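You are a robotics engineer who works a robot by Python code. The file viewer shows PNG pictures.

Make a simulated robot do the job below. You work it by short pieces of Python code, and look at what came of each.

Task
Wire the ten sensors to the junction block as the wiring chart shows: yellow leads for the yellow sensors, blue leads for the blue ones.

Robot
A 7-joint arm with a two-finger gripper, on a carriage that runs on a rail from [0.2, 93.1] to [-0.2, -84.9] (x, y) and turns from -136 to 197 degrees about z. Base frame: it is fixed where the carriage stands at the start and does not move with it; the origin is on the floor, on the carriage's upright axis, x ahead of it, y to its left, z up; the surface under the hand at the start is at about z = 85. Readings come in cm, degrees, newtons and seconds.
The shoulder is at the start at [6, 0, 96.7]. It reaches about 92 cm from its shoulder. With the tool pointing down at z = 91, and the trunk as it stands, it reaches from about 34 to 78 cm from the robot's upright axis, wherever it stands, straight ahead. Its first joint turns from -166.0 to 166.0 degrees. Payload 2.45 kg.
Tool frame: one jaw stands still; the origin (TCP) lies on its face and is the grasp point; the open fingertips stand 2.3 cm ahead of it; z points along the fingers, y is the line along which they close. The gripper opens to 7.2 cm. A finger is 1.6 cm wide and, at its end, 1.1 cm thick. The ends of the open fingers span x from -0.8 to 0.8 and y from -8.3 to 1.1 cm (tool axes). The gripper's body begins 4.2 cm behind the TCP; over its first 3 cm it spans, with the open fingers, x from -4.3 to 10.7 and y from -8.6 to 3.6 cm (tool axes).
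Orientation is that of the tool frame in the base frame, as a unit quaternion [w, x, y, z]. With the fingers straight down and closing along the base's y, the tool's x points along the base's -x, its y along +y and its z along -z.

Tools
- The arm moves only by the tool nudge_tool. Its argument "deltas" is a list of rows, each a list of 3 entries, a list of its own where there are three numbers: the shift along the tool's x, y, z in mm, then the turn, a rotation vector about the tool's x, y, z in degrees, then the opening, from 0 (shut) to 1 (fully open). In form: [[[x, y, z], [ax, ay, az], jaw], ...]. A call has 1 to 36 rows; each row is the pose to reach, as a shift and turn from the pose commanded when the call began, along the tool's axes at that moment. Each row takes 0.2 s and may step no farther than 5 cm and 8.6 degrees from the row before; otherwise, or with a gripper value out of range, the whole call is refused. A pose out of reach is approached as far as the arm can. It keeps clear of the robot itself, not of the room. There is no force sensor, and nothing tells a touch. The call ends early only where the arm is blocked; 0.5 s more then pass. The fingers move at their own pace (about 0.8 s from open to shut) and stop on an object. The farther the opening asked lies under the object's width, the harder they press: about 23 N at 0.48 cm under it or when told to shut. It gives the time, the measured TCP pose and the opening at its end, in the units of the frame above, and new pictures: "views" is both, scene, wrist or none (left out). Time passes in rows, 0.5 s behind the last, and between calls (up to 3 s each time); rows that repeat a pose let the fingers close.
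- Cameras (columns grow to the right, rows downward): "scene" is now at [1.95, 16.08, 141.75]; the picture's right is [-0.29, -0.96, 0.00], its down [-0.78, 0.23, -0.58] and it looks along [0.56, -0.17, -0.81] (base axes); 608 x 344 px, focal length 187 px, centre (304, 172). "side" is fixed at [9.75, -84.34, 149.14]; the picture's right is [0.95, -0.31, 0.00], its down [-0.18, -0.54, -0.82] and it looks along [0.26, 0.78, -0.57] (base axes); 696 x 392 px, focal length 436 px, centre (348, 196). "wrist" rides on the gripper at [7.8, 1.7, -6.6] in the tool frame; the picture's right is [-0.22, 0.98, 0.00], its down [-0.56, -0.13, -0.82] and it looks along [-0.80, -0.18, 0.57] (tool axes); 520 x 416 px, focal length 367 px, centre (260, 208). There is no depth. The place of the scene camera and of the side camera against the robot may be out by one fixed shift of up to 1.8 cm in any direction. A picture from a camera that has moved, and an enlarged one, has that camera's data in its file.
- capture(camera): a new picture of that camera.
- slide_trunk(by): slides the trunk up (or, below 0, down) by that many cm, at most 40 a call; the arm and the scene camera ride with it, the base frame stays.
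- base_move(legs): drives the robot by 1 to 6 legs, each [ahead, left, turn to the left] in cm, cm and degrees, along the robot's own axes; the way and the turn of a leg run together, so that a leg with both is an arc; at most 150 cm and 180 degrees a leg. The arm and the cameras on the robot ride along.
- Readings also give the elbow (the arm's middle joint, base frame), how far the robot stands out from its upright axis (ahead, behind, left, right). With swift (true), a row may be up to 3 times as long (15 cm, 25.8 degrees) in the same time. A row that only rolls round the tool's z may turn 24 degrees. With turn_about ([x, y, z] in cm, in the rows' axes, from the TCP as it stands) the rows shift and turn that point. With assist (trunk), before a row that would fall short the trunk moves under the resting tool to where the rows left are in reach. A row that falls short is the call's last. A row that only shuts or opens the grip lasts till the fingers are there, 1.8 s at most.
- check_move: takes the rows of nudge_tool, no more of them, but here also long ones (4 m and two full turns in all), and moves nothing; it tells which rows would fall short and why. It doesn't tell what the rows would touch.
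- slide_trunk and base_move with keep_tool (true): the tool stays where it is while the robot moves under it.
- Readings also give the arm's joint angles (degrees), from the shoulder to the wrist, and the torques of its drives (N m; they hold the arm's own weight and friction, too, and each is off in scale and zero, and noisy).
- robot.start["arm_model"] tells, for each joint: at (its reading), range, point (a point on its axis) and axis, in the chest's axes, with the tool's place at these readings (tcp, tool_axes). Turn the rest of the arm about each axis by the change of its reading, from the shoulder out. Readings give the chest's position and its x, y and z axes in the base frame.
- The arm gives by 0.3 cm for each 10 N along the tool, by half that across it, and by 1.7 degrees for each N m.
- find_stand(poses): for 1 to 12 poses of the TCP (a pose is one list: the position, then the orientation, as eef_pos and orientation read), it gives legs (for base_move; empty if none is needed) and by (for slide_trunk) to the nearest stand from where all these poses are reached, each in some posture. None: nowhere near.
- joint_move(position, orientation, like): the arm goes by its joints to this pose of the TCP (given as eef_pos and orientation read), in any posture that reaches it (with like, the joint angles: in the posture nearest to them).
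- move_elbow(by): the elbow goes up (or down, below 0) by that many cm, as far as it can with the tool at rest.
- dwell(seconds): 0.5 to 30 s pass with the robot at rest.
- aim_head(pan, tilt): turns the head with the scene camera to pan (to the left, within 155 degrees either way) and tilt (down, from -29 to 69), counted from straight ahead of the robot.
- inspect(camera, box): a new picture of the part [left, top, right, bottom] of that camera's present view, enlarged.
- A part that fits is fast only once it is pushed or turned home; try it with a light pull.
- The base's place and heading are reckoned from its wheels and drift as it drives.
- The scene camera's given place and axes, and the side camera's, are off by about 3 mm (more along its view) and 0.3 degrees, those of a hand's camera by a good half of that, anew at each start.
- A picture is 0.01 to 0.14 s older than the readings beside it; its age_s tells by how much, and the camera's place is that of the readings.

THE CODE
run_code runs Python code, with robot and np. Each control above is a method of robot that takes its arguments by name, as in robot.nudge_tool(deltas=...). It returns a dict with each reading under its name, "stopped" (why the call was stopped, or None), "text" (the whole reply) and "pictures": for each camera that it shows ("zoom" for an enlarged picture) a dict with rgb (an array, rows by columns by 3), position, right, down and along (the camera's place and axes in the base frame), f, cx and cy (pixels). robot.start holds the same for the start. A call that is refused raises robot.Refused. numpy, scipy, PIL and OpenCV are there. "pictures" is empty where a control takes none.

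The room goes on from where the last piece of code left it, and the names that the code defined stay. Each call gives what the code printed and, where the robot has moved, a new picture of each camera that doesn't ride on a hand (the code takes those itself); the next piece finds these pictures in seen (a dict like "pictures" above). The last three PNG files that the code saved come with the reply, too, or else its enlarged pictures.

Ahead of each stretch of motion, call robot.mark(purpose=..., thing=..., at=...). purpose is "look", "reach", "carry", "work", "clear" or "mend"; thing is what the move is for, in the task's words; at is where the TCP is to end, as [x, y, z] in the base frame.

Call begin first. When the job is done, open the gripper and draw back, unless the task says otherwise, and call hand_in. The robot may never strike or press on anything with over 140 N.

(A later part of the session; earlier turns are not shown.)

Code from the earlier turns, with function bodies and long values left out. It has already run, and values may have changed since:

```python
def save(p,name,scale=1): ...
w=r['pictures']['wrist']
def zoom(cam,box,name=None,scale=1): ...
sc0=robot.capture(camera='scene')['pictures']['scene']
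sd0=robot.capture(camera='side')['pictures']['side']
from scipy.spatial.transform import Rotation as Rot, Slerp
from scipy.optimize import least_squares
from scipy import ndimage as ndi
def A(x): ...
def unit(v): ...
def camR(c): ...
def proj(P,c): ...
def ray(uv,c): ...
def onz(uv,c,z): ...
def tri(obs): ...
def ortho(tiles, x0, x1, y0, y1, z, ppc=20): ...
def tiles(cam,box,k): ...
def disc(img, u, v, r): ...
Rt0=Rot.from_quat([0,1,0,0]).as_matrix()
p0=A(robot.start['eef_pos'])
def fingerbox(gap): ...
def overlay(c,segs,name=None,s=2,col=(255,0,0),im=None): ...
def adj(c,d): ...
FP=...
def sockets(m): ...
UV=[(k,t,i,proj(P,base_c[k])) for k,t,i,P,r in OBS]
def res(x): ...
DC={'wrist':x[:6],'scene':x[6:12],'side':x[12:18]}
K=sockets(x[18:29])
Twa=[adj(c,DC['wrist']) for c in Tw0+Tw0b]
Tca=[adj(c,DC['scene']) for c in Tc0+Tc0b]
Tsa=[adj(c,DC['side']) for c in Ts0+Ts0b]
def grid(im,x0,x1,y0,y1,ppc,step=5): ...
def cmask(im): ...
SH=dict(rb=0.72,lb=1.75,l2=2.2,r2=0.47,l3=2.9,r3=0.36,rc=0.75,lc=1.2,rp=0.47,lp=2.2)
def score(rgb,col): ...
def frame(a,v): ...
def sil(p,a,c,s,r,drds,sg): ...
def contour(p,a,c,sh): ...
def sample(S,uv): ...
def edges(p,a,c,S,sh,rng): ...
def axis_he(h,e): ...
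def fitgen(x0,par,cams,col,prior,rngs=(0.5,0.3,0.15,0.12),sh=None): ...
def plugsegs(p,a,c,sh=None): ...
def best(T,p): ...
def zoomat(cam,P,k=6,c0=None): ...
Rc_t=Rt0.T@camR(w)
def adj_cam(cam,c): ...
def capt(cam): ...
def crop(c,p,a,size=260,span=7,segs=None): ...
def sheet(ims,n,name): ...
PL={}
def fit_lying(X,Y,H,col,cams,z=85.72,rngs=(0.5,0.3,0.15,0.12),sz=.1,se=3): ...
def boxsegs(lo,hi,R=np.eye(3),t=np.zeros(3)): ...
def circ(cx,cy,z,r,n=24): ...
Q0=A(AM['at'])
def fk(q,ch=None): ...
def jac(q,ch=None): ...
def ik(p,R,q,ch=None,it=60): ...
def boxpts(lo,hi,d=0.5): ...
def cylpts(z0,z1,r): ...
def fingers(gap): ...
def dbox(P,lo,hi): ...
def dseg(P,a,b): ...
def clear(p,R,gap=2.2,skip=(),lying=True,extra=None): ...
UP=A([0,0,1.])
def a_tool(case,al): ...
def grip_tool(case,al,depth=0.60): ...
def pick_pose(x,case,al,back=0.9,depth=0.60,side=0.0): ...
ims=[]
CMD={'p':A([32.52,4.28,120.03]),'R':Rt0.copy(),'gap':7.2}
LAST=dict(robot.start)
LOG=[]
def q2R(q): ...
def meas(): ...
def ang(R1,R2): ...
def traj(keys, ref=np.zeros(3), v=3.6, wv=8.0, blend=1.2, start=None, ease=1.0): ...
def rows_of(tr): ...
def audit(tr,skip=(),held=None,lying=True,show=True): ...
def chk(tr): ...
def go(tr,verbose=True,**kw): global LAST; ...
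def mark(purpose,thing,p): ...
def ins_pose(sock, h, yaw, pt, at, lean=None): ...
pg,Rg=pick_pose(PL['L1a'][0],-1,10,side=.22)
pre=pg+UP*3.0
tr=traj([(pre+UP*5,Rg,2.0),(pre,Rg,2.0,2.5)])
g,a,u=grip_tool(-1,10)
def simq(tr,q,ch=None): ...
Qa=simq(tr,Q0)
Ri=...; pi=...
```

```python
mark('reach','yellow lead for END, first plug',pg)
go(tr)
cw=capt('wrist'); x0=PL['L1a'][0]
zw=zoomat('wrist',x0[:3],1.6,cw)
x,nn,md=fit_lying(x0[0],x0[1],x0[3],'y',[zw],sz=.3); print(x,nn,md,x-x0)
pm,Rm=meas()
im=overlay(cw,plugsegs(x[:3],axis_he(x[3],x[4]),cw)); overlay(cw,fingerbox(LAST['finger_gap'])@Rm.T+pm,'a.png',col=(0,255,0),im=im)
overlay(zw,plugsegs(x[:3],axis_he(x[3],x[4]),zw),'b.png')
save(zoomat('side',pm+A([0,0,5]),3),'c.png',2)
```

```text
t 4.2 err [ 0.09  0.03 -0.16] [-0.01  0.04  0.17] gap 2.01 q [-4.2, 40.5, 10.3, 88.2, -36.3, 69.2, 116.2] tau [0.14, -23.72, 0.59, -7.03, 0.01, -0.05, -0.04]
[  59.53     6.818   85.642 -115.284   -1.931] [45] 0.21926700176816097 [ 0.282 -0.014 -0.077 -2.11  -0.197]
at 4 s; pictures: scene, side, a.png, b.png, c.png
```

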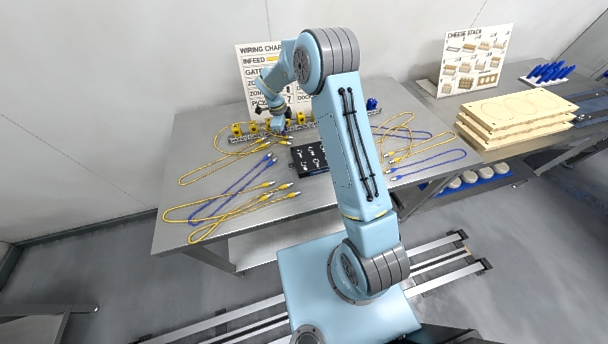

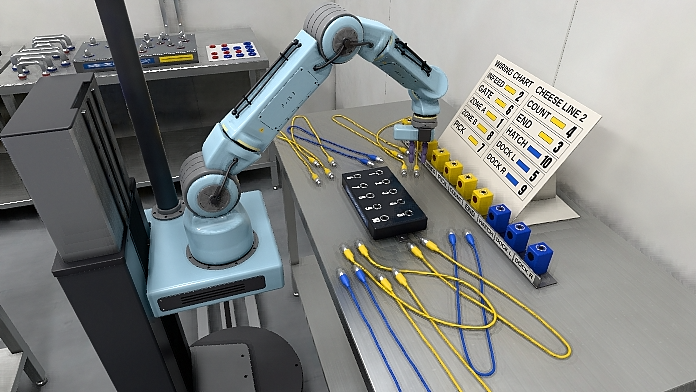

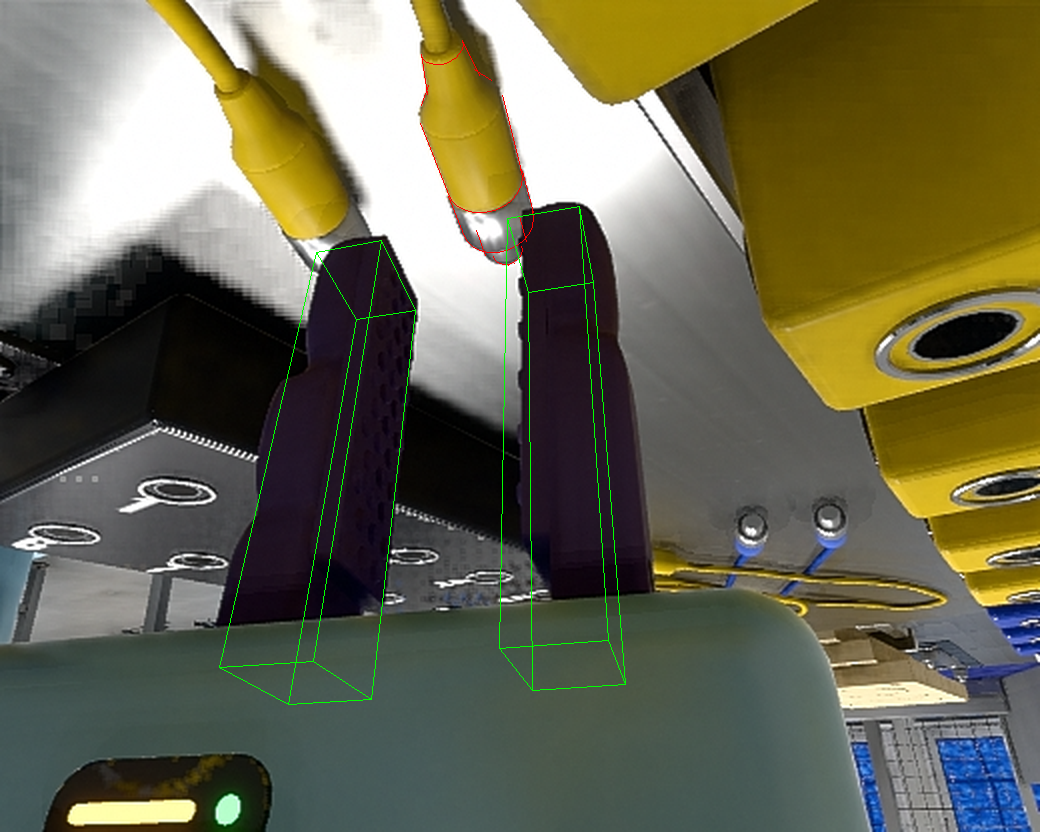

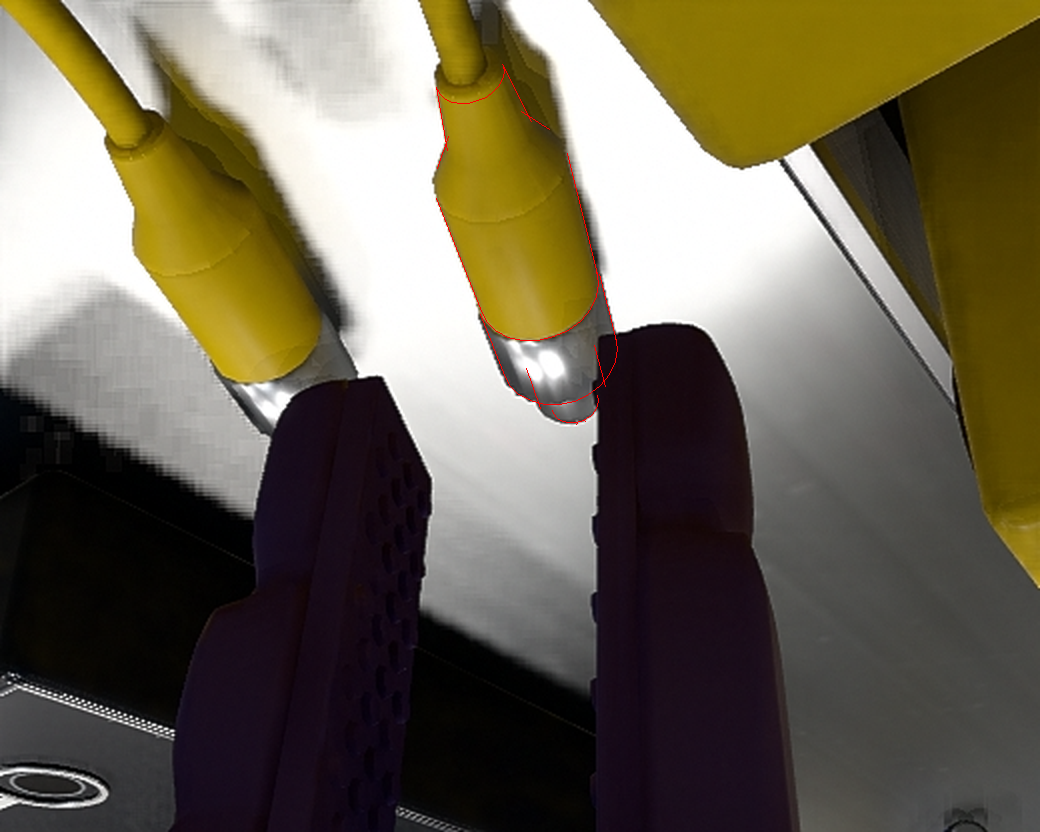

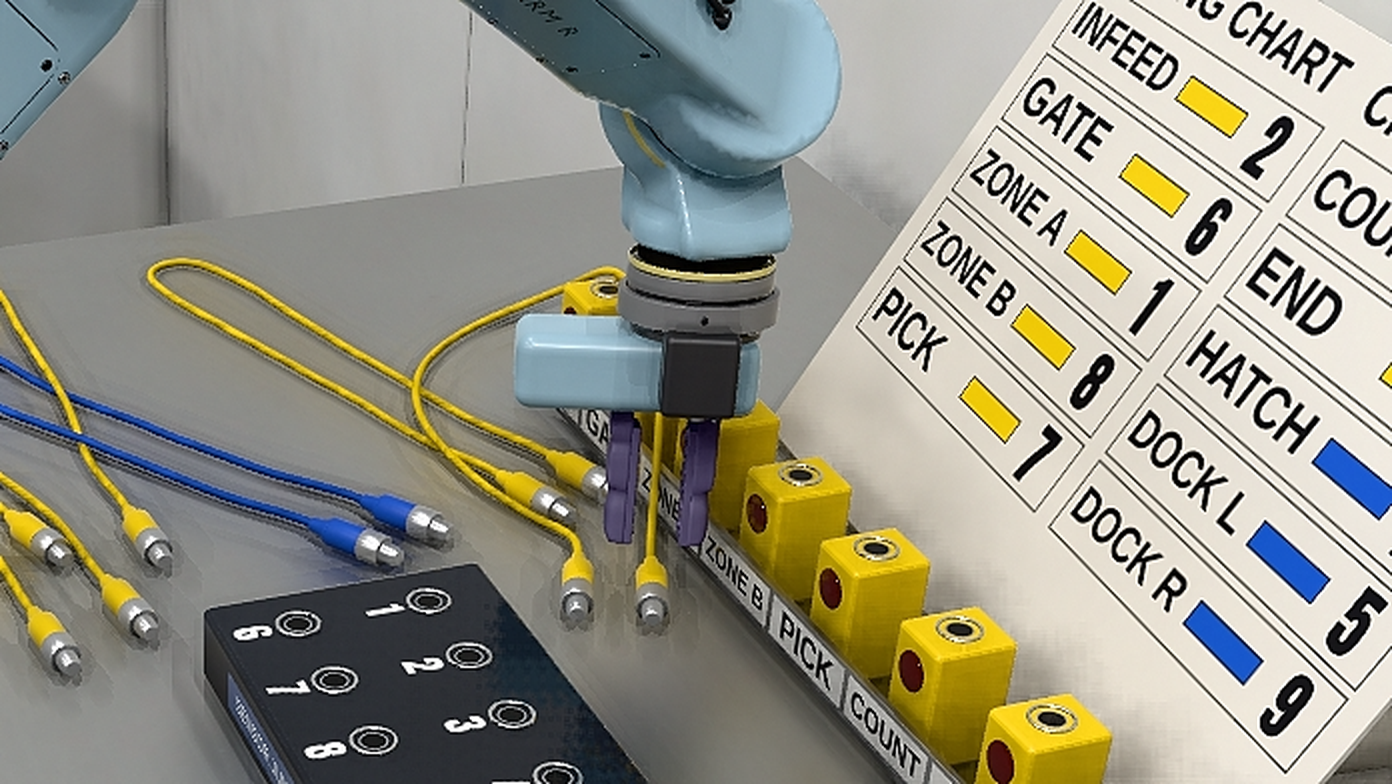

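```python
raw=robot.capture(camera='wrist')['pictures']['wrist']
print(Rm.T@(raw['position']-pm), Rt0.T@(w['position']-p0), np.degrees(Rot.from_matrix(Rm.T@camR(raw)@Rc_t.T).as_rotvec()))
print({k:v for k,v in LAST.items() if k not in('pictures','text')})
RD=0.5
def gray(c): return c['rgb'].astype(np.float32).max(2)
def disc_edges(P,c,rng,r=None,n=48,G=None):
    r=r or RD; G=gray(c) if G is None else G
    th=np.linspace(0,2*np.pi,n,endpoint=False); D=np.c_[np.cos(th),np.sin(th),0*th]
    t=np.arange(-rng,rng+1e-6,.004); pts=P+D[:,None,:]*(r+t)[None,:,None]
    uv=proj(pts.reshape(-1,3),c).reshape(n,len(t),2); prof=sample(G,uv)
    dark=np.median(sample(G,proj(P+D*r*.45,c)))
    E=[];ok=[]
    for i in range(n):
        pr=ndi.gaussian_filter1d(prof[i],2); hi=np.where(pr>dark+22)[0]
        if len(hi)==0 or hi[0]<2: E.append(uv[i,len(t)//2]); ok.append(False); continue
        k=hi[0]; pk=pr[k:k+20].max(); lv=(pk+dark)/2; k2=np.where(pr>lv)[0][0]
        E.append(uv[i,k2]); ok.append(2<uv[i,k2,0]<G.shape[1]-2 and 2<uv[i,k2,1]<G.shape[0]-2)
    return A(E),np.array(ok)
def disc_fit(P0,c,free_r=True,rngs=(0.4,0.15,0.1)):
    # centre in the plane z=P0[2] and apparent radius
    x=A([P0[0],P0[1],RD]); G=gray(c)
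    for rng in rngs:
        E,ok=disc_edges(A([x[0],x[1],P0[2]]),c,rng,x[2],G=G)
        if ok.sum()<10: return None
        W_=A([onz(e,c,P0[2]) for e in E[ok]])[:,:2]
        so=least_squares(lambda y:np.r_[np.linalg.norm(W_-y[:2],axis=1)-y[2],(y[2]-RD)*(0.05 if free_r else 30)],x,loss='cauchy',f_scale=0.03 if rng>.2 else .012); x=so.x
    return A([x[0],x[1],P0[2]]),x[2],int((np.abs(so.fun[:-1])<.025).sum())
ims=[]; V1=[]
for t,i in (('S',3),('S',4),('B',0),('B',5),('B',1)):
    c=zoomat('wrist',K[t][i],3,cw); f=disc_fit(K[t][i]+A([.2,0,0]),c); print(t,i,f, None if f is None else f[0]-K[t][i])
    if f is not None: ims.append(crop(c,f[0],np.zeros(3),330,2.6,circ(f[0][0],f[0][1],f[0][2],f[1],40))); V1.append((t,i,c,f))
c=zoomat('side',pm,6); ims.append(crop(c,pm-UP*3,np.zeros(3),330,9,list(fingerbox(2.01)@Rm.T+pm)+plugsegs(x0[:3],axis_he(x0[3],0),c)))
sheet(ims,3,'a.png'); overlay(c,list(fingerbox(2.01)@Rm.T+pm)+plugsegs(x0[:3],axis_he(x0[3],0),c),'b.png')
for n in('L1a','L1b'):
    xx=PL[n][0]; x,nn,md=fit_lying(xx[0]+.2,xx[1],xx[3],'y',[zw],sz=.3); print(n,x-xx,nn,md)
```

```text
[ 7.75   1.802 -6.56 ] [ 7.62  1.65 -6.6 ] [-0.035  0.076  0.038]
{'stopped': None, 'clock': 4.2, 'eef_pos': [60.66, 7.62, 90.36], 'orientation': [0.048, 0.831, 0.55, -0.073], 'finger_gap': 2.01, 'joint angles': [-4.2, 40.5, 10.3, 88.2, -36.3, 69.2, 116.2], 'joint torques': [0.14, -23.72, 0.59, -7.03, 0.01, -0.05, -0.04], 'elbow': [34.97, 2.97, 125.09], "joints allow a turn about the tool's z of": [170.0, -300.0], 'trunk travel left (down, up)': [-45.0, 14.0], 'robot x, y, heading': [-0.19, -0.13, 0.0], 'stands out': [68.4, 22.8, 114.1, 106.0], 'chest position': [0.01, -0.06, 96.72], 'chest axes': [[1.0, 0.0, 0.0], [0.0, 1.0, 0.0], [0.0, 0.0, 1.0]], 'head pan, tilt': [-16.7, 54.6]}
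S 3 (array([65.921,  6.325, 91.212]), np.float64(0.513023208431953), 48) [0.263 0.197 0.   ]
S 4 (array([65.9  , -0.249, 91.212]), np.float64(0.508737254218191), 40) [0.258 0.407 0.   ]
B 0 (array([48.134,  5.34 , 88.618]), np.float64(0.5161027681937372), 48) [0.636 0.162 0.   ]
B 5 (array([42.036,  5.285, 88.618]), np.float64(0.7351593744007451), 20) [0.526 0.094 0.   ]
B 1 None None
L1a [ 0.28  -0.019 -0.081 -2.003 -0.041] [45] 0.2234967503766541
L1b [ 1.547  0.871  1.073 -3.468 -2.145] [38] 0.44726347180967096
at 4 s; pictures: a.png, b.png
```

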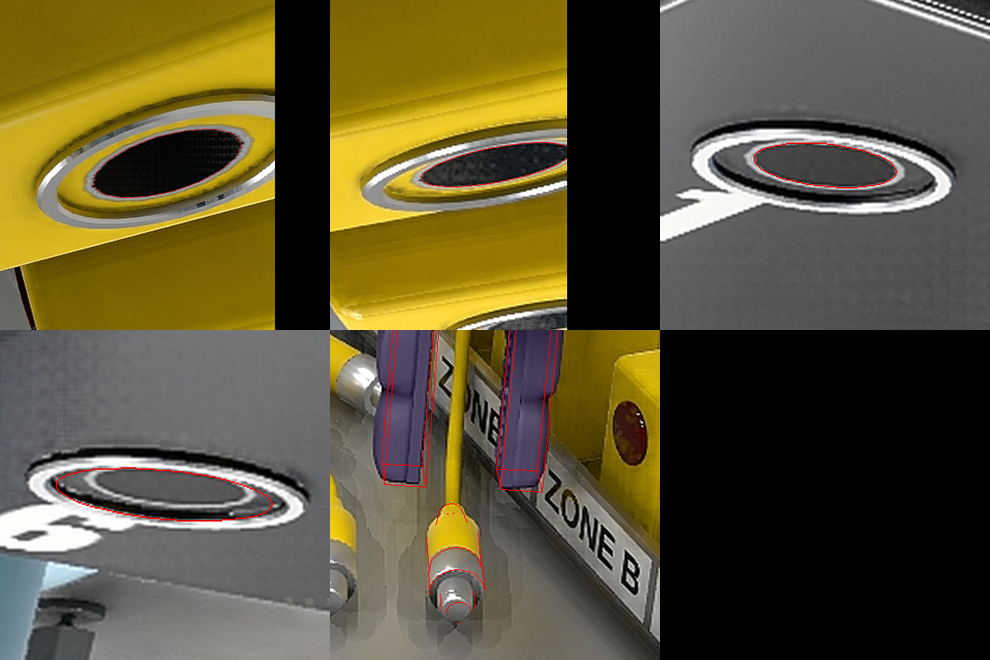

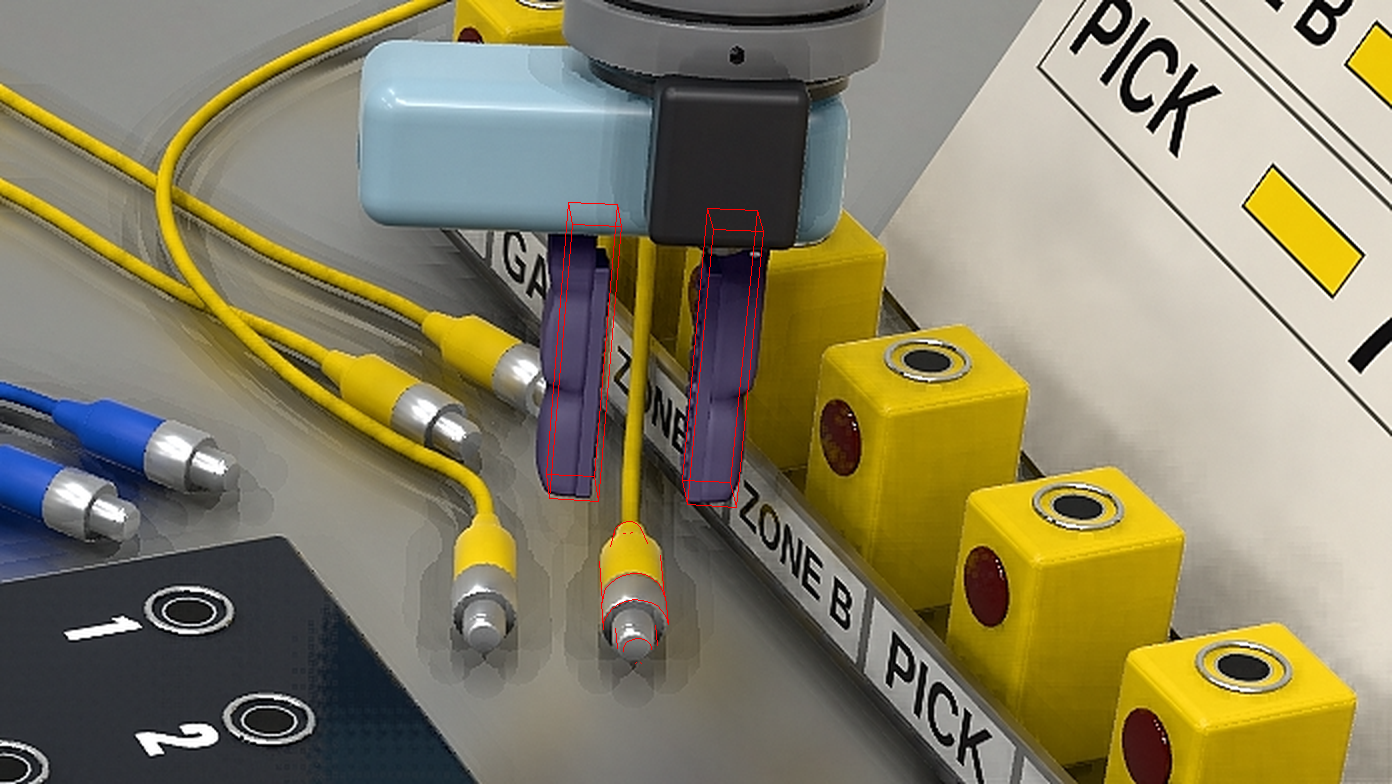

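```python
STOPS=[]   # wrist observations for calibration
STOPS.append(dict(cmd=dict(CMD),meas=meas(),raw={k:v for k,v in raw.items() if k!='rgb'},obs=[(t,i,proj(f[0],cw),f[1]/np.linalg.norm(f[0]-cw['position'])) for t,i,c,f in V1 if f[2]>=38]))
pg2=pg+A([0.04,0,0.08])
tr=traj([(pg2,Rg,2.0,1.3)],blend=0.8)+[(pg2,Rg,0)]
audit(tr,skip=('L1a',))
go(tr)
cw=capt('wrist'); save(cw,'a.png',2); save(zoomat('side',pg2,6),'b.png',2)
```

```text
5 rows, max step [1.1 0. ] {'body': (0.43, 'S3', 3), 'cam': (0.46, 'S2', 3), 'wrist': (3.85, 'S2', 3), 'fing': (0.49, 'L1b', 2)}
t 5.9 err [ 0.15  0.01 -0.16] [0.03 0.19 0.16] gap 1.39 q [-4.4, 42.8, 9.6, 89.3, -35.6, 65.1, 118.3] tau [-0.16, -23.44, 0.51, -7.13, -0.1, 0.03, -0.04]
at 6 s; pictures: scene, side, a.png, b.png
```

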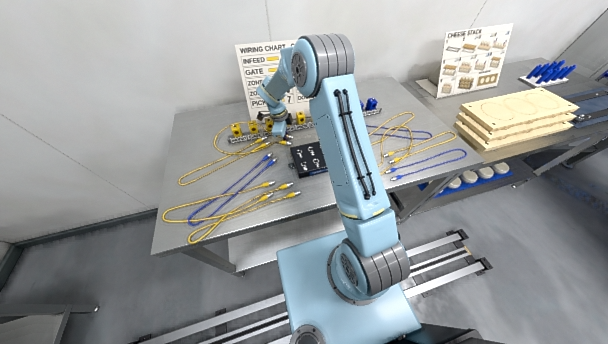

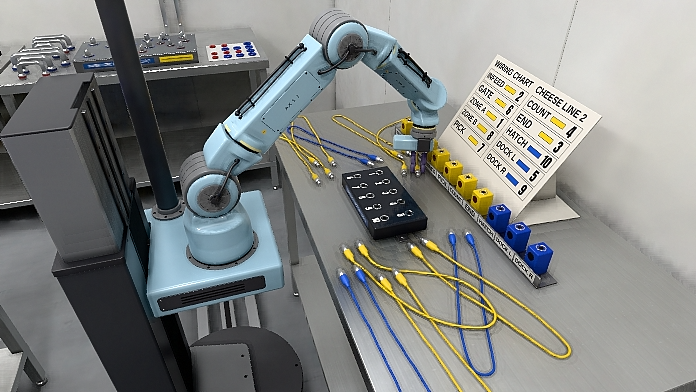

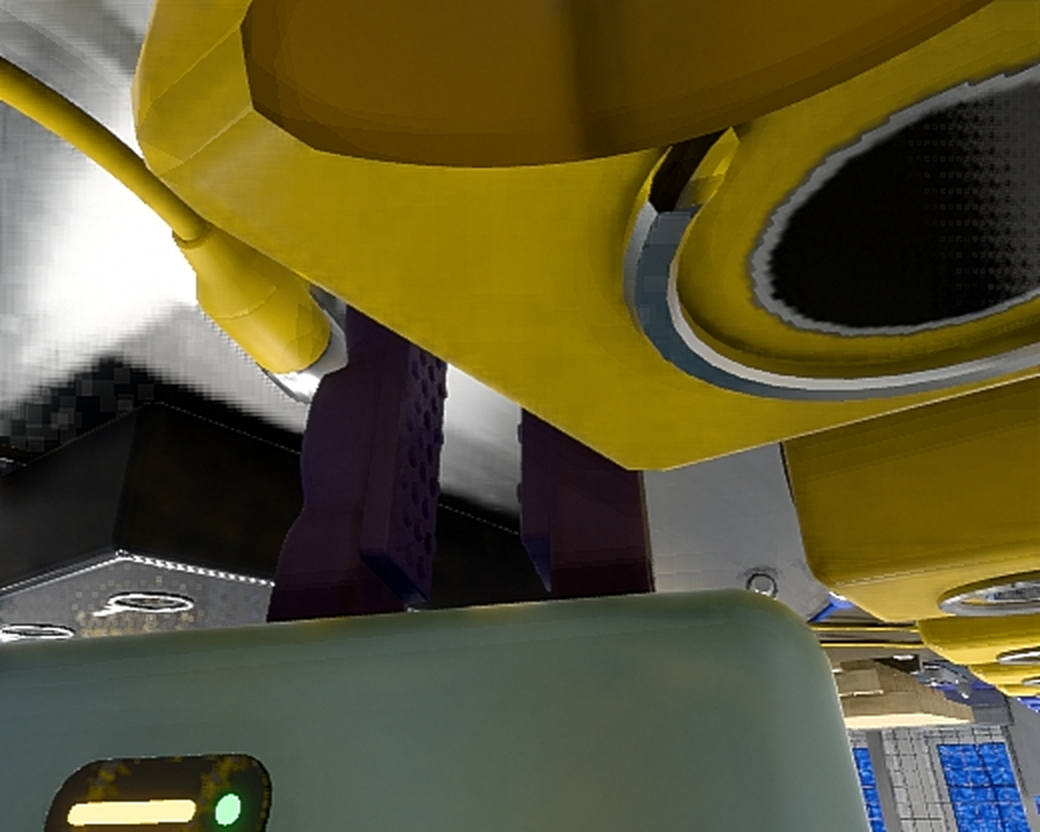

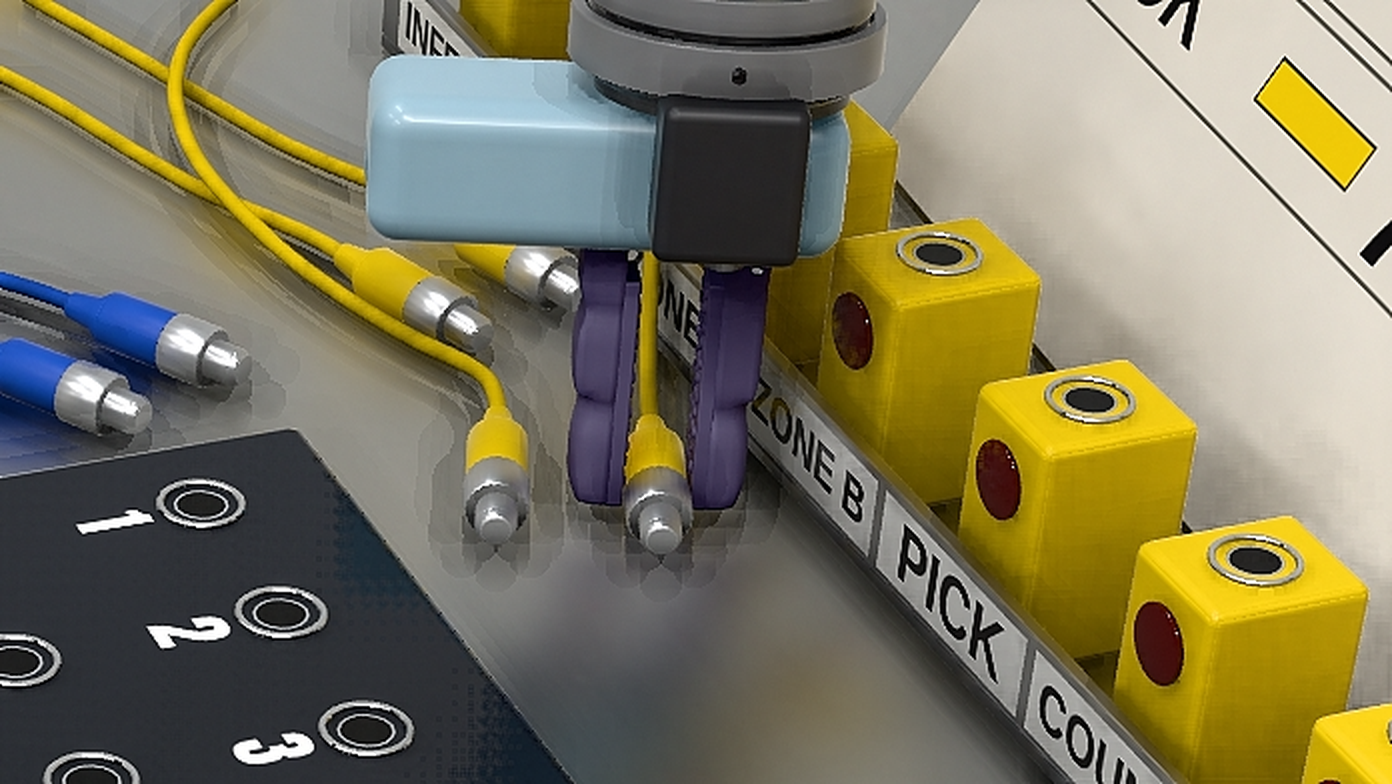

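```python
def plugpts(pt,at):
    e1,e2=frame(at,A([0,1.,0])); return A([pt+at*s+r*(e1*np.cos(t)+e2*np.sin(t)) for s,r in((2.2,.45),(1.2,.73),(0,.73),(-1.8,.7)) for t in np.linspace(0,6.28,10)])
g,a,u=grip_tool(-1,10,0.56); pt=g+a*.9
pi,Ri=ins_pose(K['S'][6],2.4,30,pt,a)
def mid(R0,R1,f): return Slerp([0,1],Rot.from_matrix(A([R0,R1])))(f).as_matrix()
def at_ref(P,R,ref): return A(P)-R@ref
Rm1=mid(Rg,Ri,.12); Rm2=mid(Rg,Ri,.8)
tr=traj([(pg2+A([-.3,0,3]),Rg,0,2.5),(at_ref([58,5,96],Rm1,g),Rm1,0),(at_ref([60,-10,98],Rm2,g),Rm2,0),(pi,Ri,0,2.0)],ref=g)
audit(tr[2:],skip=('L1a',),held={'plug':plugpts(pt,a)}); audit(tr,skip=('L1a',)); chk(tr)
mark('carry','yellow lead, plug to sensor END',pi)
go(tr); print(LAST['elbow'])
cw=capt('wrist'); save(cw,'a.png',2); save(zoomat('side',K['S'][6]+UP*2,6),'b.png',2); save(zoomat('side',A([57,5,88]),2.5),'c.png',2)
```

```text
16 rows, max step [5.  7.8] {'body': (3.33, 'S7', 15), 'cam': (5.63, 'S2', 0), 'wrist': (6.55, 'S7', 15), 'fing': (2.43, 'S3', 0), 'plug': (1.35, 'S6', 15)}
18 rows, max step [3.4 7.8] {'body': (0.75, 'S3', 0), 'cam': (0.74, 'S2', 0), 'wrist': (4.17, 'S2', 0), 'fing': (0.7, 'rail', 0)}
every row is in reach
t 9.9 err [ 0.15 -0.07 -0.1 ] [ 0.01 -0.09 -0.07] gap 1.39 q [75.9, 79.2, 83.3, 107.9, 32.2, -0.9, 66.6] tau [-0.21, -21.22, 11.26, -2.0, 0.05, 0.31, 0.1]
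[19.21, -37.96, 103.96]
at 10 s; pictures: scene, side, a.png, b.png, c.png
```

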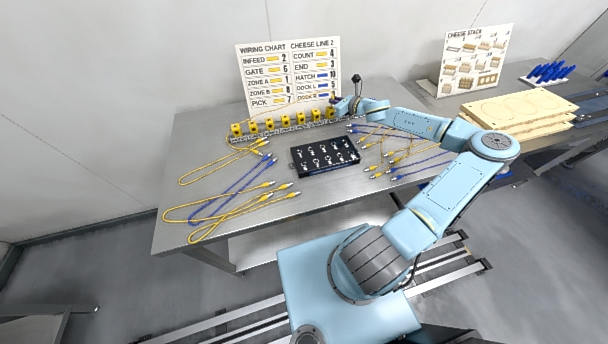

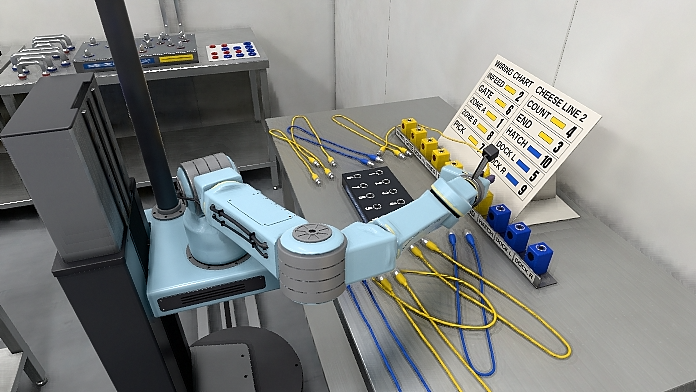

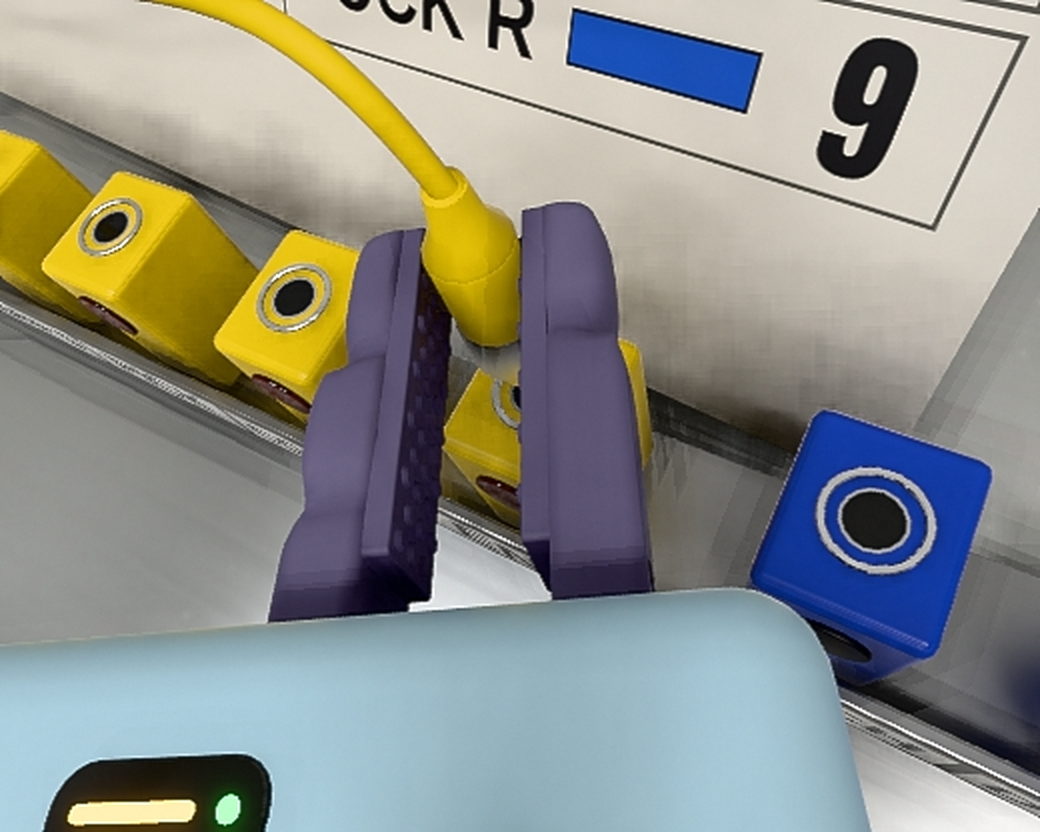

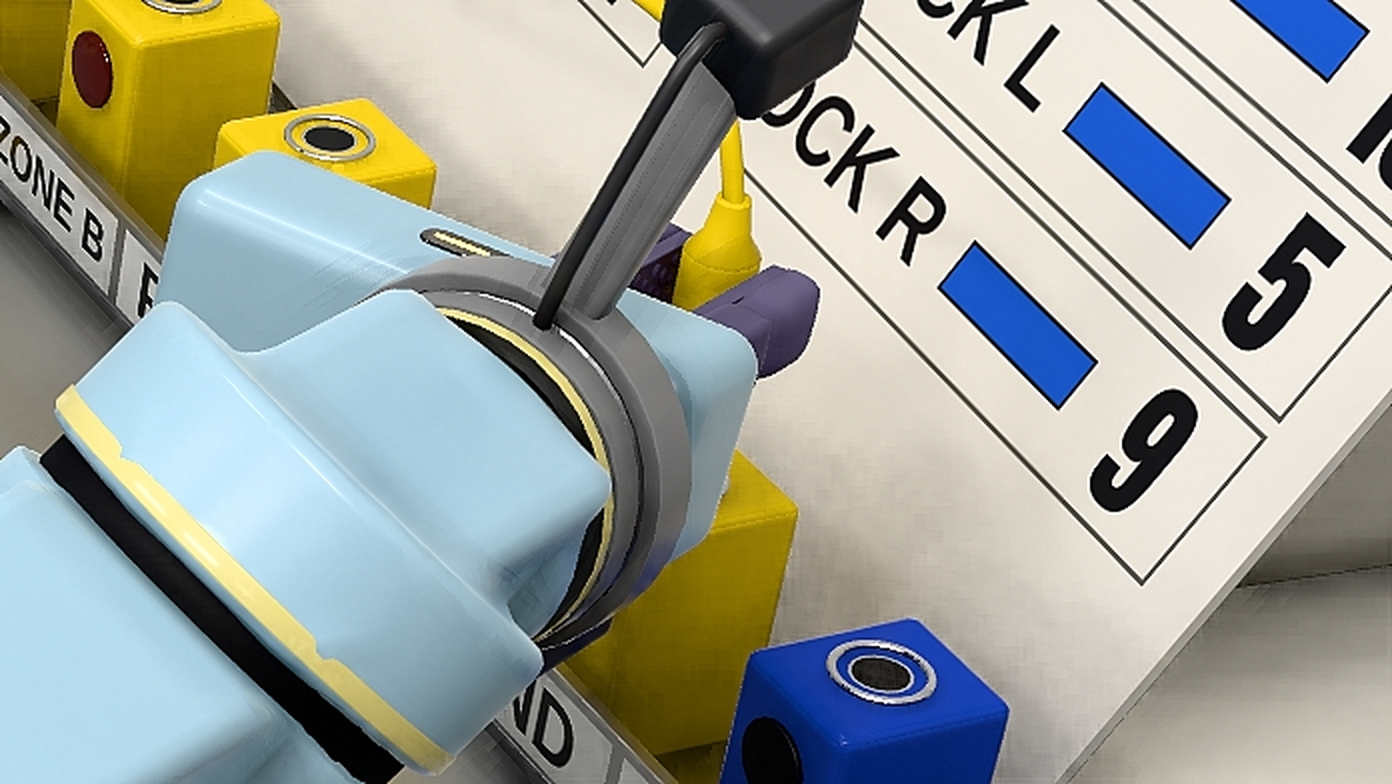

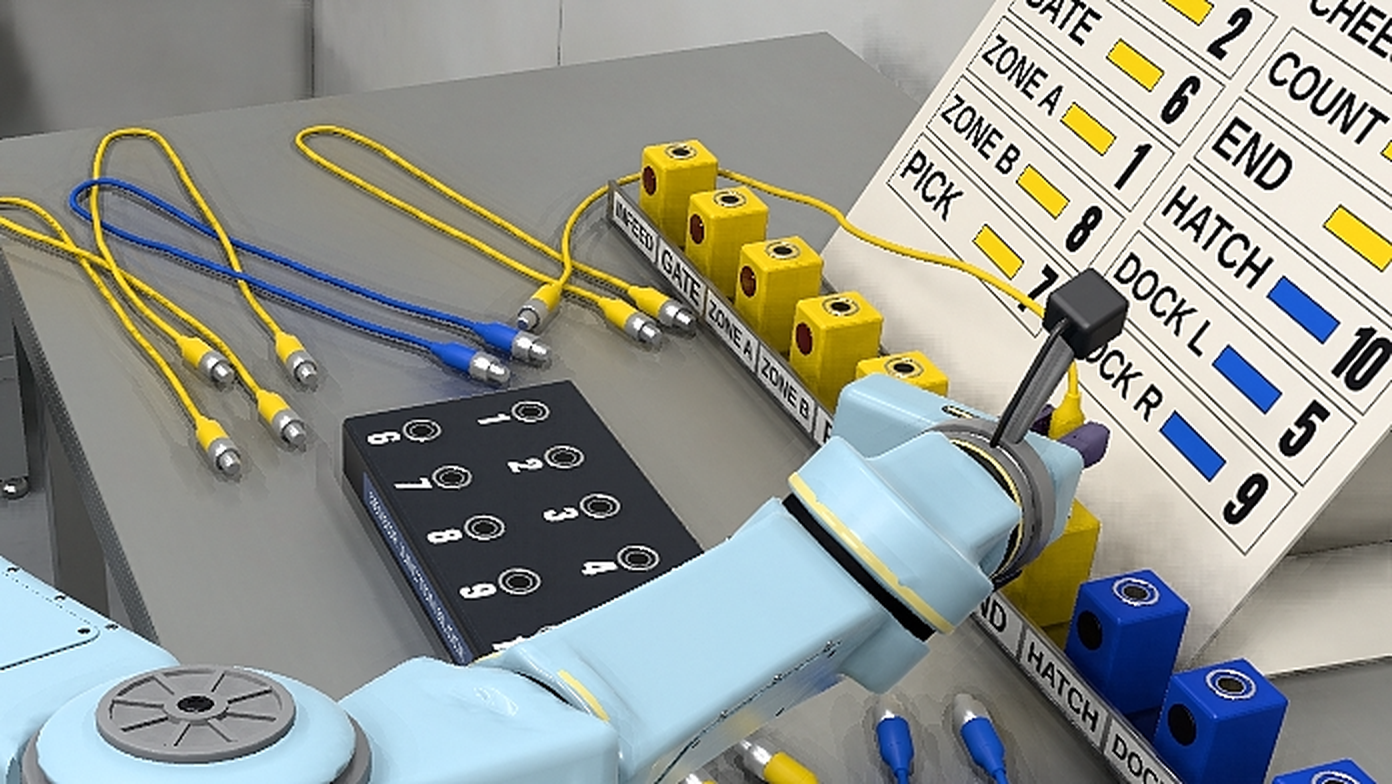

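```python
pm,Rm=meas(); raw=robot.capture(camera='wrist')['pictures']['wrist']
V=[]
for t,i in (('S',4),('S',5),('S',7)):
    c=zoomat('wrist',K[t][i],4,cw); f=disc_fit(K[t][i],c); print(t,i,f, None if f is None else f[0]-K[t][i]); V.append((t,i,c,f))
STOPS.append(dict(cmd=dict(CMD),meas=meas(),raw={k:v for k,v in raw.items() if k!='rgb'},obs=[(t,i,proj(f[0],cw),f[1]/np.linalg.norm(f[0]-cw['position'])) for t,i,c,f in V if f[2]>=38]))
Pw=pm+Rm@pt; aw=Rm@a
zw=zoomat('wrist',Pw,3,cw); zc=zoomat('scene',Pw,6); zs=zoomat('side',Pw,6)
def par_w(x): return x[:3],unit([x[3],x[4],-1]),SH
for cams in ([zw],[zw,zc,zs]):
    x,nn,md=fitgen(np.r_[Pw,0,0],par_w,cams,'y',lambda x:np.r_[(x[:3]-Pw)/.3,x[3:]/.06],rngs=(.3,.2,.12,.1)); print(x,x[:3]-Pw,nn,md)
    if len(cams)==1: overlay(zw,plugsegs(*par_w(x)[:2],zw),'a.png')
overlay(zc,plugsegs(*par_w(x)[:2],zc)+list(circ(*K['S'][6],.5)),'b.png'); overlay(zs,plugsegs(*par_w(x)[:2],zs),'c.png')
```

```text
S 4 (array([66.09 , -0.611, 91.212]), np.float64(0.5332001878297851), 48) [0.448 0.046 0.   ]
S 5 (array([66.063, -7.452, 91.212]), np.float64(0.5327276970072109), 48) [ 0.437 -0.01   0.   ]
S 7 (array([ 66.004, -21.129,  91.212]), np.float64(0.5328069673292095), 48) [ 0.408 -0.117  0.   ]
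[ 65.796 -14.436  94.811   0.012   0.016] [ 0.028 -0.141  0.093] [40] 0.444905236566734
[ 65.777 -14.468  94.877   0.025   0.025] [ 0.009 -0.173  0.159] [40, 19, 0] 0.3653948281499399
at 10 s; pictures: a.png, b.png, c.png
```

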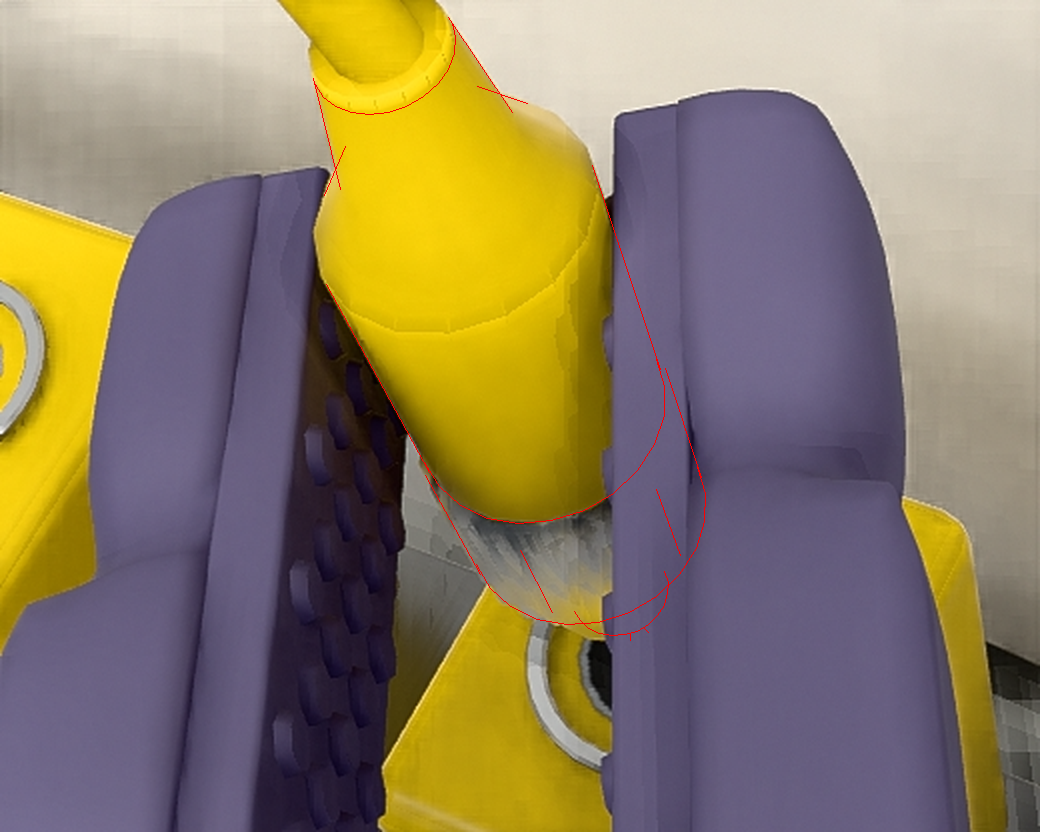

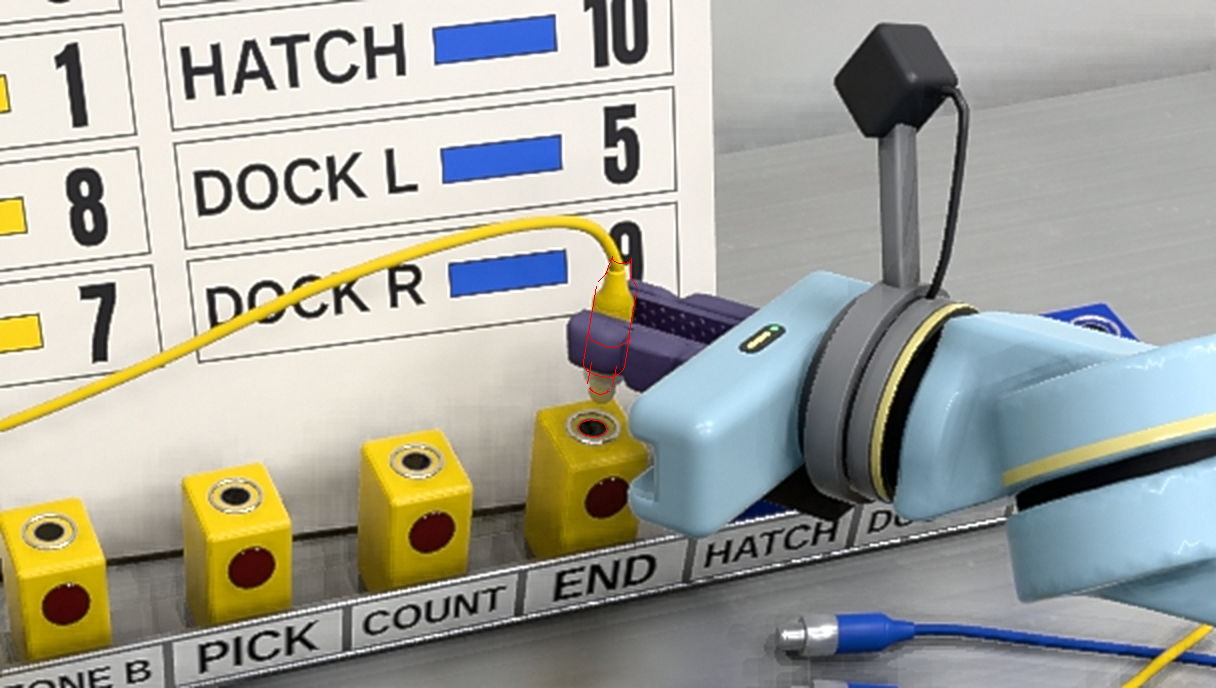

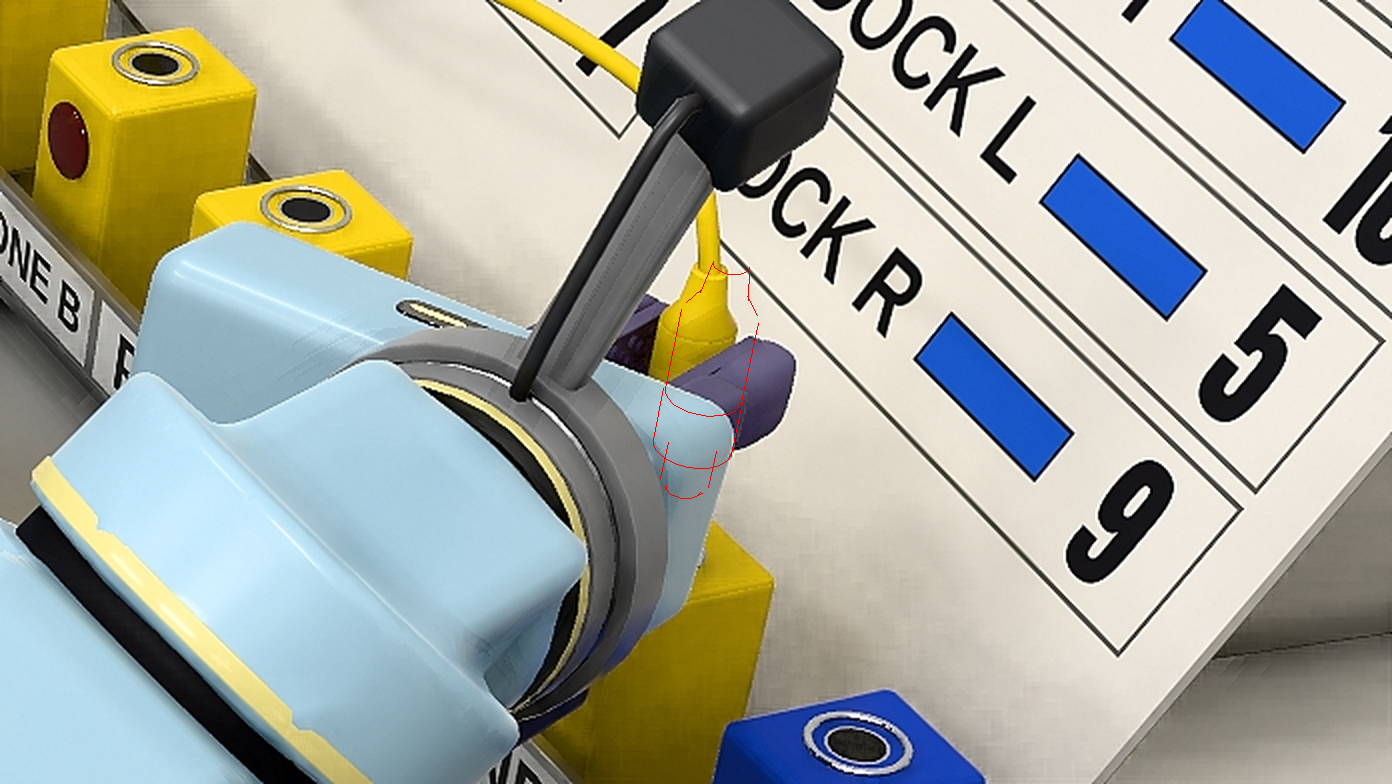

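```python
ENOM=A([7.76,1.72,-6.6])
def wristcam(p,R,e,c):
    c2=dict(c); Rc=R@Rot.from_rotvec(np.radians(e[3:])).as_matrix()@Rc_t
    c2['position']=p+R@(ENOM+e[:3]); c2['right'],c2['down'],c2['along']=Rc.T; return c2
def rv(R): return np.degrees(Rot.from_matrix(R).as_rotvec())
def Rv(v): return Rot.from_rotvec(np.radians(v)).as_matrix()
ST0=dict(cmd={'p':A([32.52,4.28,120.03]),'R':Rt0},meas=(p0,Rt0),raw={k:v for k,v in w.items() if k!='rgb'},obs=[(t,i,uv,None) for k,t,i,uv in UV if k==0])
def ba():
    S=[ST0]+STOPS; n=len(S)
    def unpack(x): return x[:6],x[6:12],x[12:18],x[18:26],x[26:29],x[29:32],x[32],x[33:].reshape(n,6)
    def f(x):
        e,dc,ds,m,sh,off,rd,d=unpack(x); K_=sockets([m[0],m[1],m[2],m[3],4.6,6.0,m[4],m[5],m[6],m[7],6.8]); r=[]
        cs={1:adj(sc0,dc),2:adj(sd0,ds)}
        for k,t,i,uv in UV:
            if k: r+=list((proj(K_[t][i],cs[k])-uv)/0.1)
        for j,s in enumerate(S):
            p=s['cmd']['p']+d[j,:3]; R=Rv(d[j,3:])@s['cmd']['R']; c=wristcam(p,R,e,s['raw'])
            for t,i,uv,an in s['obs']:
                r+=list((proj(K_[t][i],c)-uv)/(0.15 if j==0 else 0.4))
                if an: r.append((an*np.linalg.norm(K_[t][i]-c['position'])-rd)/0.006)
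            r+=list((d[j,:3]-off)/.06)+list(d[j,3:]/.12)+list((p-s['meas'][0])/.08)+list(rv(R@s['meas'][1].T)/.12)+list((p+R@ENOM-s['raw']['position'])/.08)
            if j==0:
                for k,cc_,uv,pt_ in FP: r+=list((proj(R@(A(pt_)+A([0,.1 if pt_[1]==0 else -.1,0]))+p,adj(cc_,dc if k==1 else ds))-uv)/2.5)
                r+=list((proj(R@A([-.74,.1,2.28])+p,c)-A([523,209])/2)/2.)
        r+=list(e[:3]/.17)+list(e[3:]/.17)+list(off/.15)+list(sh/1.2)
        for q in (dc,ds): r+=list((q[:3]-sh)/.3)+list(q[3:]/.3)
        return A(r)
    x0=np.r_[np.zeros(6),DC['scene'],DC['side'],44.5,-4,88.6,0,65.6,-4,91.2,0,0,.6,-.9,0,0,0,.53,np.zeros(n*6)]
    so=least_squares(f,x0,loss='soft_l1'); e,dc,ds,m,sh,off,rd,d=unpack(so.x)
    print('chi2',(so.fun**2).sum().round(1),len(so.fun)); print('e',e,'\nscene',dc,'\nside',ds,'\nm',m,'off',off,'rd',rd); print(d)
    return e,dc,ds,sockets([m[0],m[1],m[2],m[3],4.6,6.0,m[4],m[5],m[6],m[7],6.8]),off,rd,d
out=ba()
print(Rm.T@(raw['position']-pm))
```

```text
chi2 334.8 199
e [ 0.112 -0.038 -0.086  0.055  0.084 -0.038] 
scene [ 0.123  0.48  -0.829  0.227 -0.402 -0.011] 
side [-0.339  0.506 -0.829 -0.043 -0.186  0.021] 
m [44.599 -4.071 88.658 -0.181 65.788 -4.135 91.283 -0.182] off [ 0.099 -0.014 -0.119] rd 0.5281979202594855
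[[ 0.058 -0.02  -0.021 -0.045  0.022 -0.01 ]
 [ 0.112  0.019 -0.163 -0.001  0.015  0.105]
 [ 0.142 -0.043 -0.154  0.001 -0.039 -0.044]]
[ 7.661  1.739 -6.522]
at 10 s; pictures: none, as the robot has not moved
```

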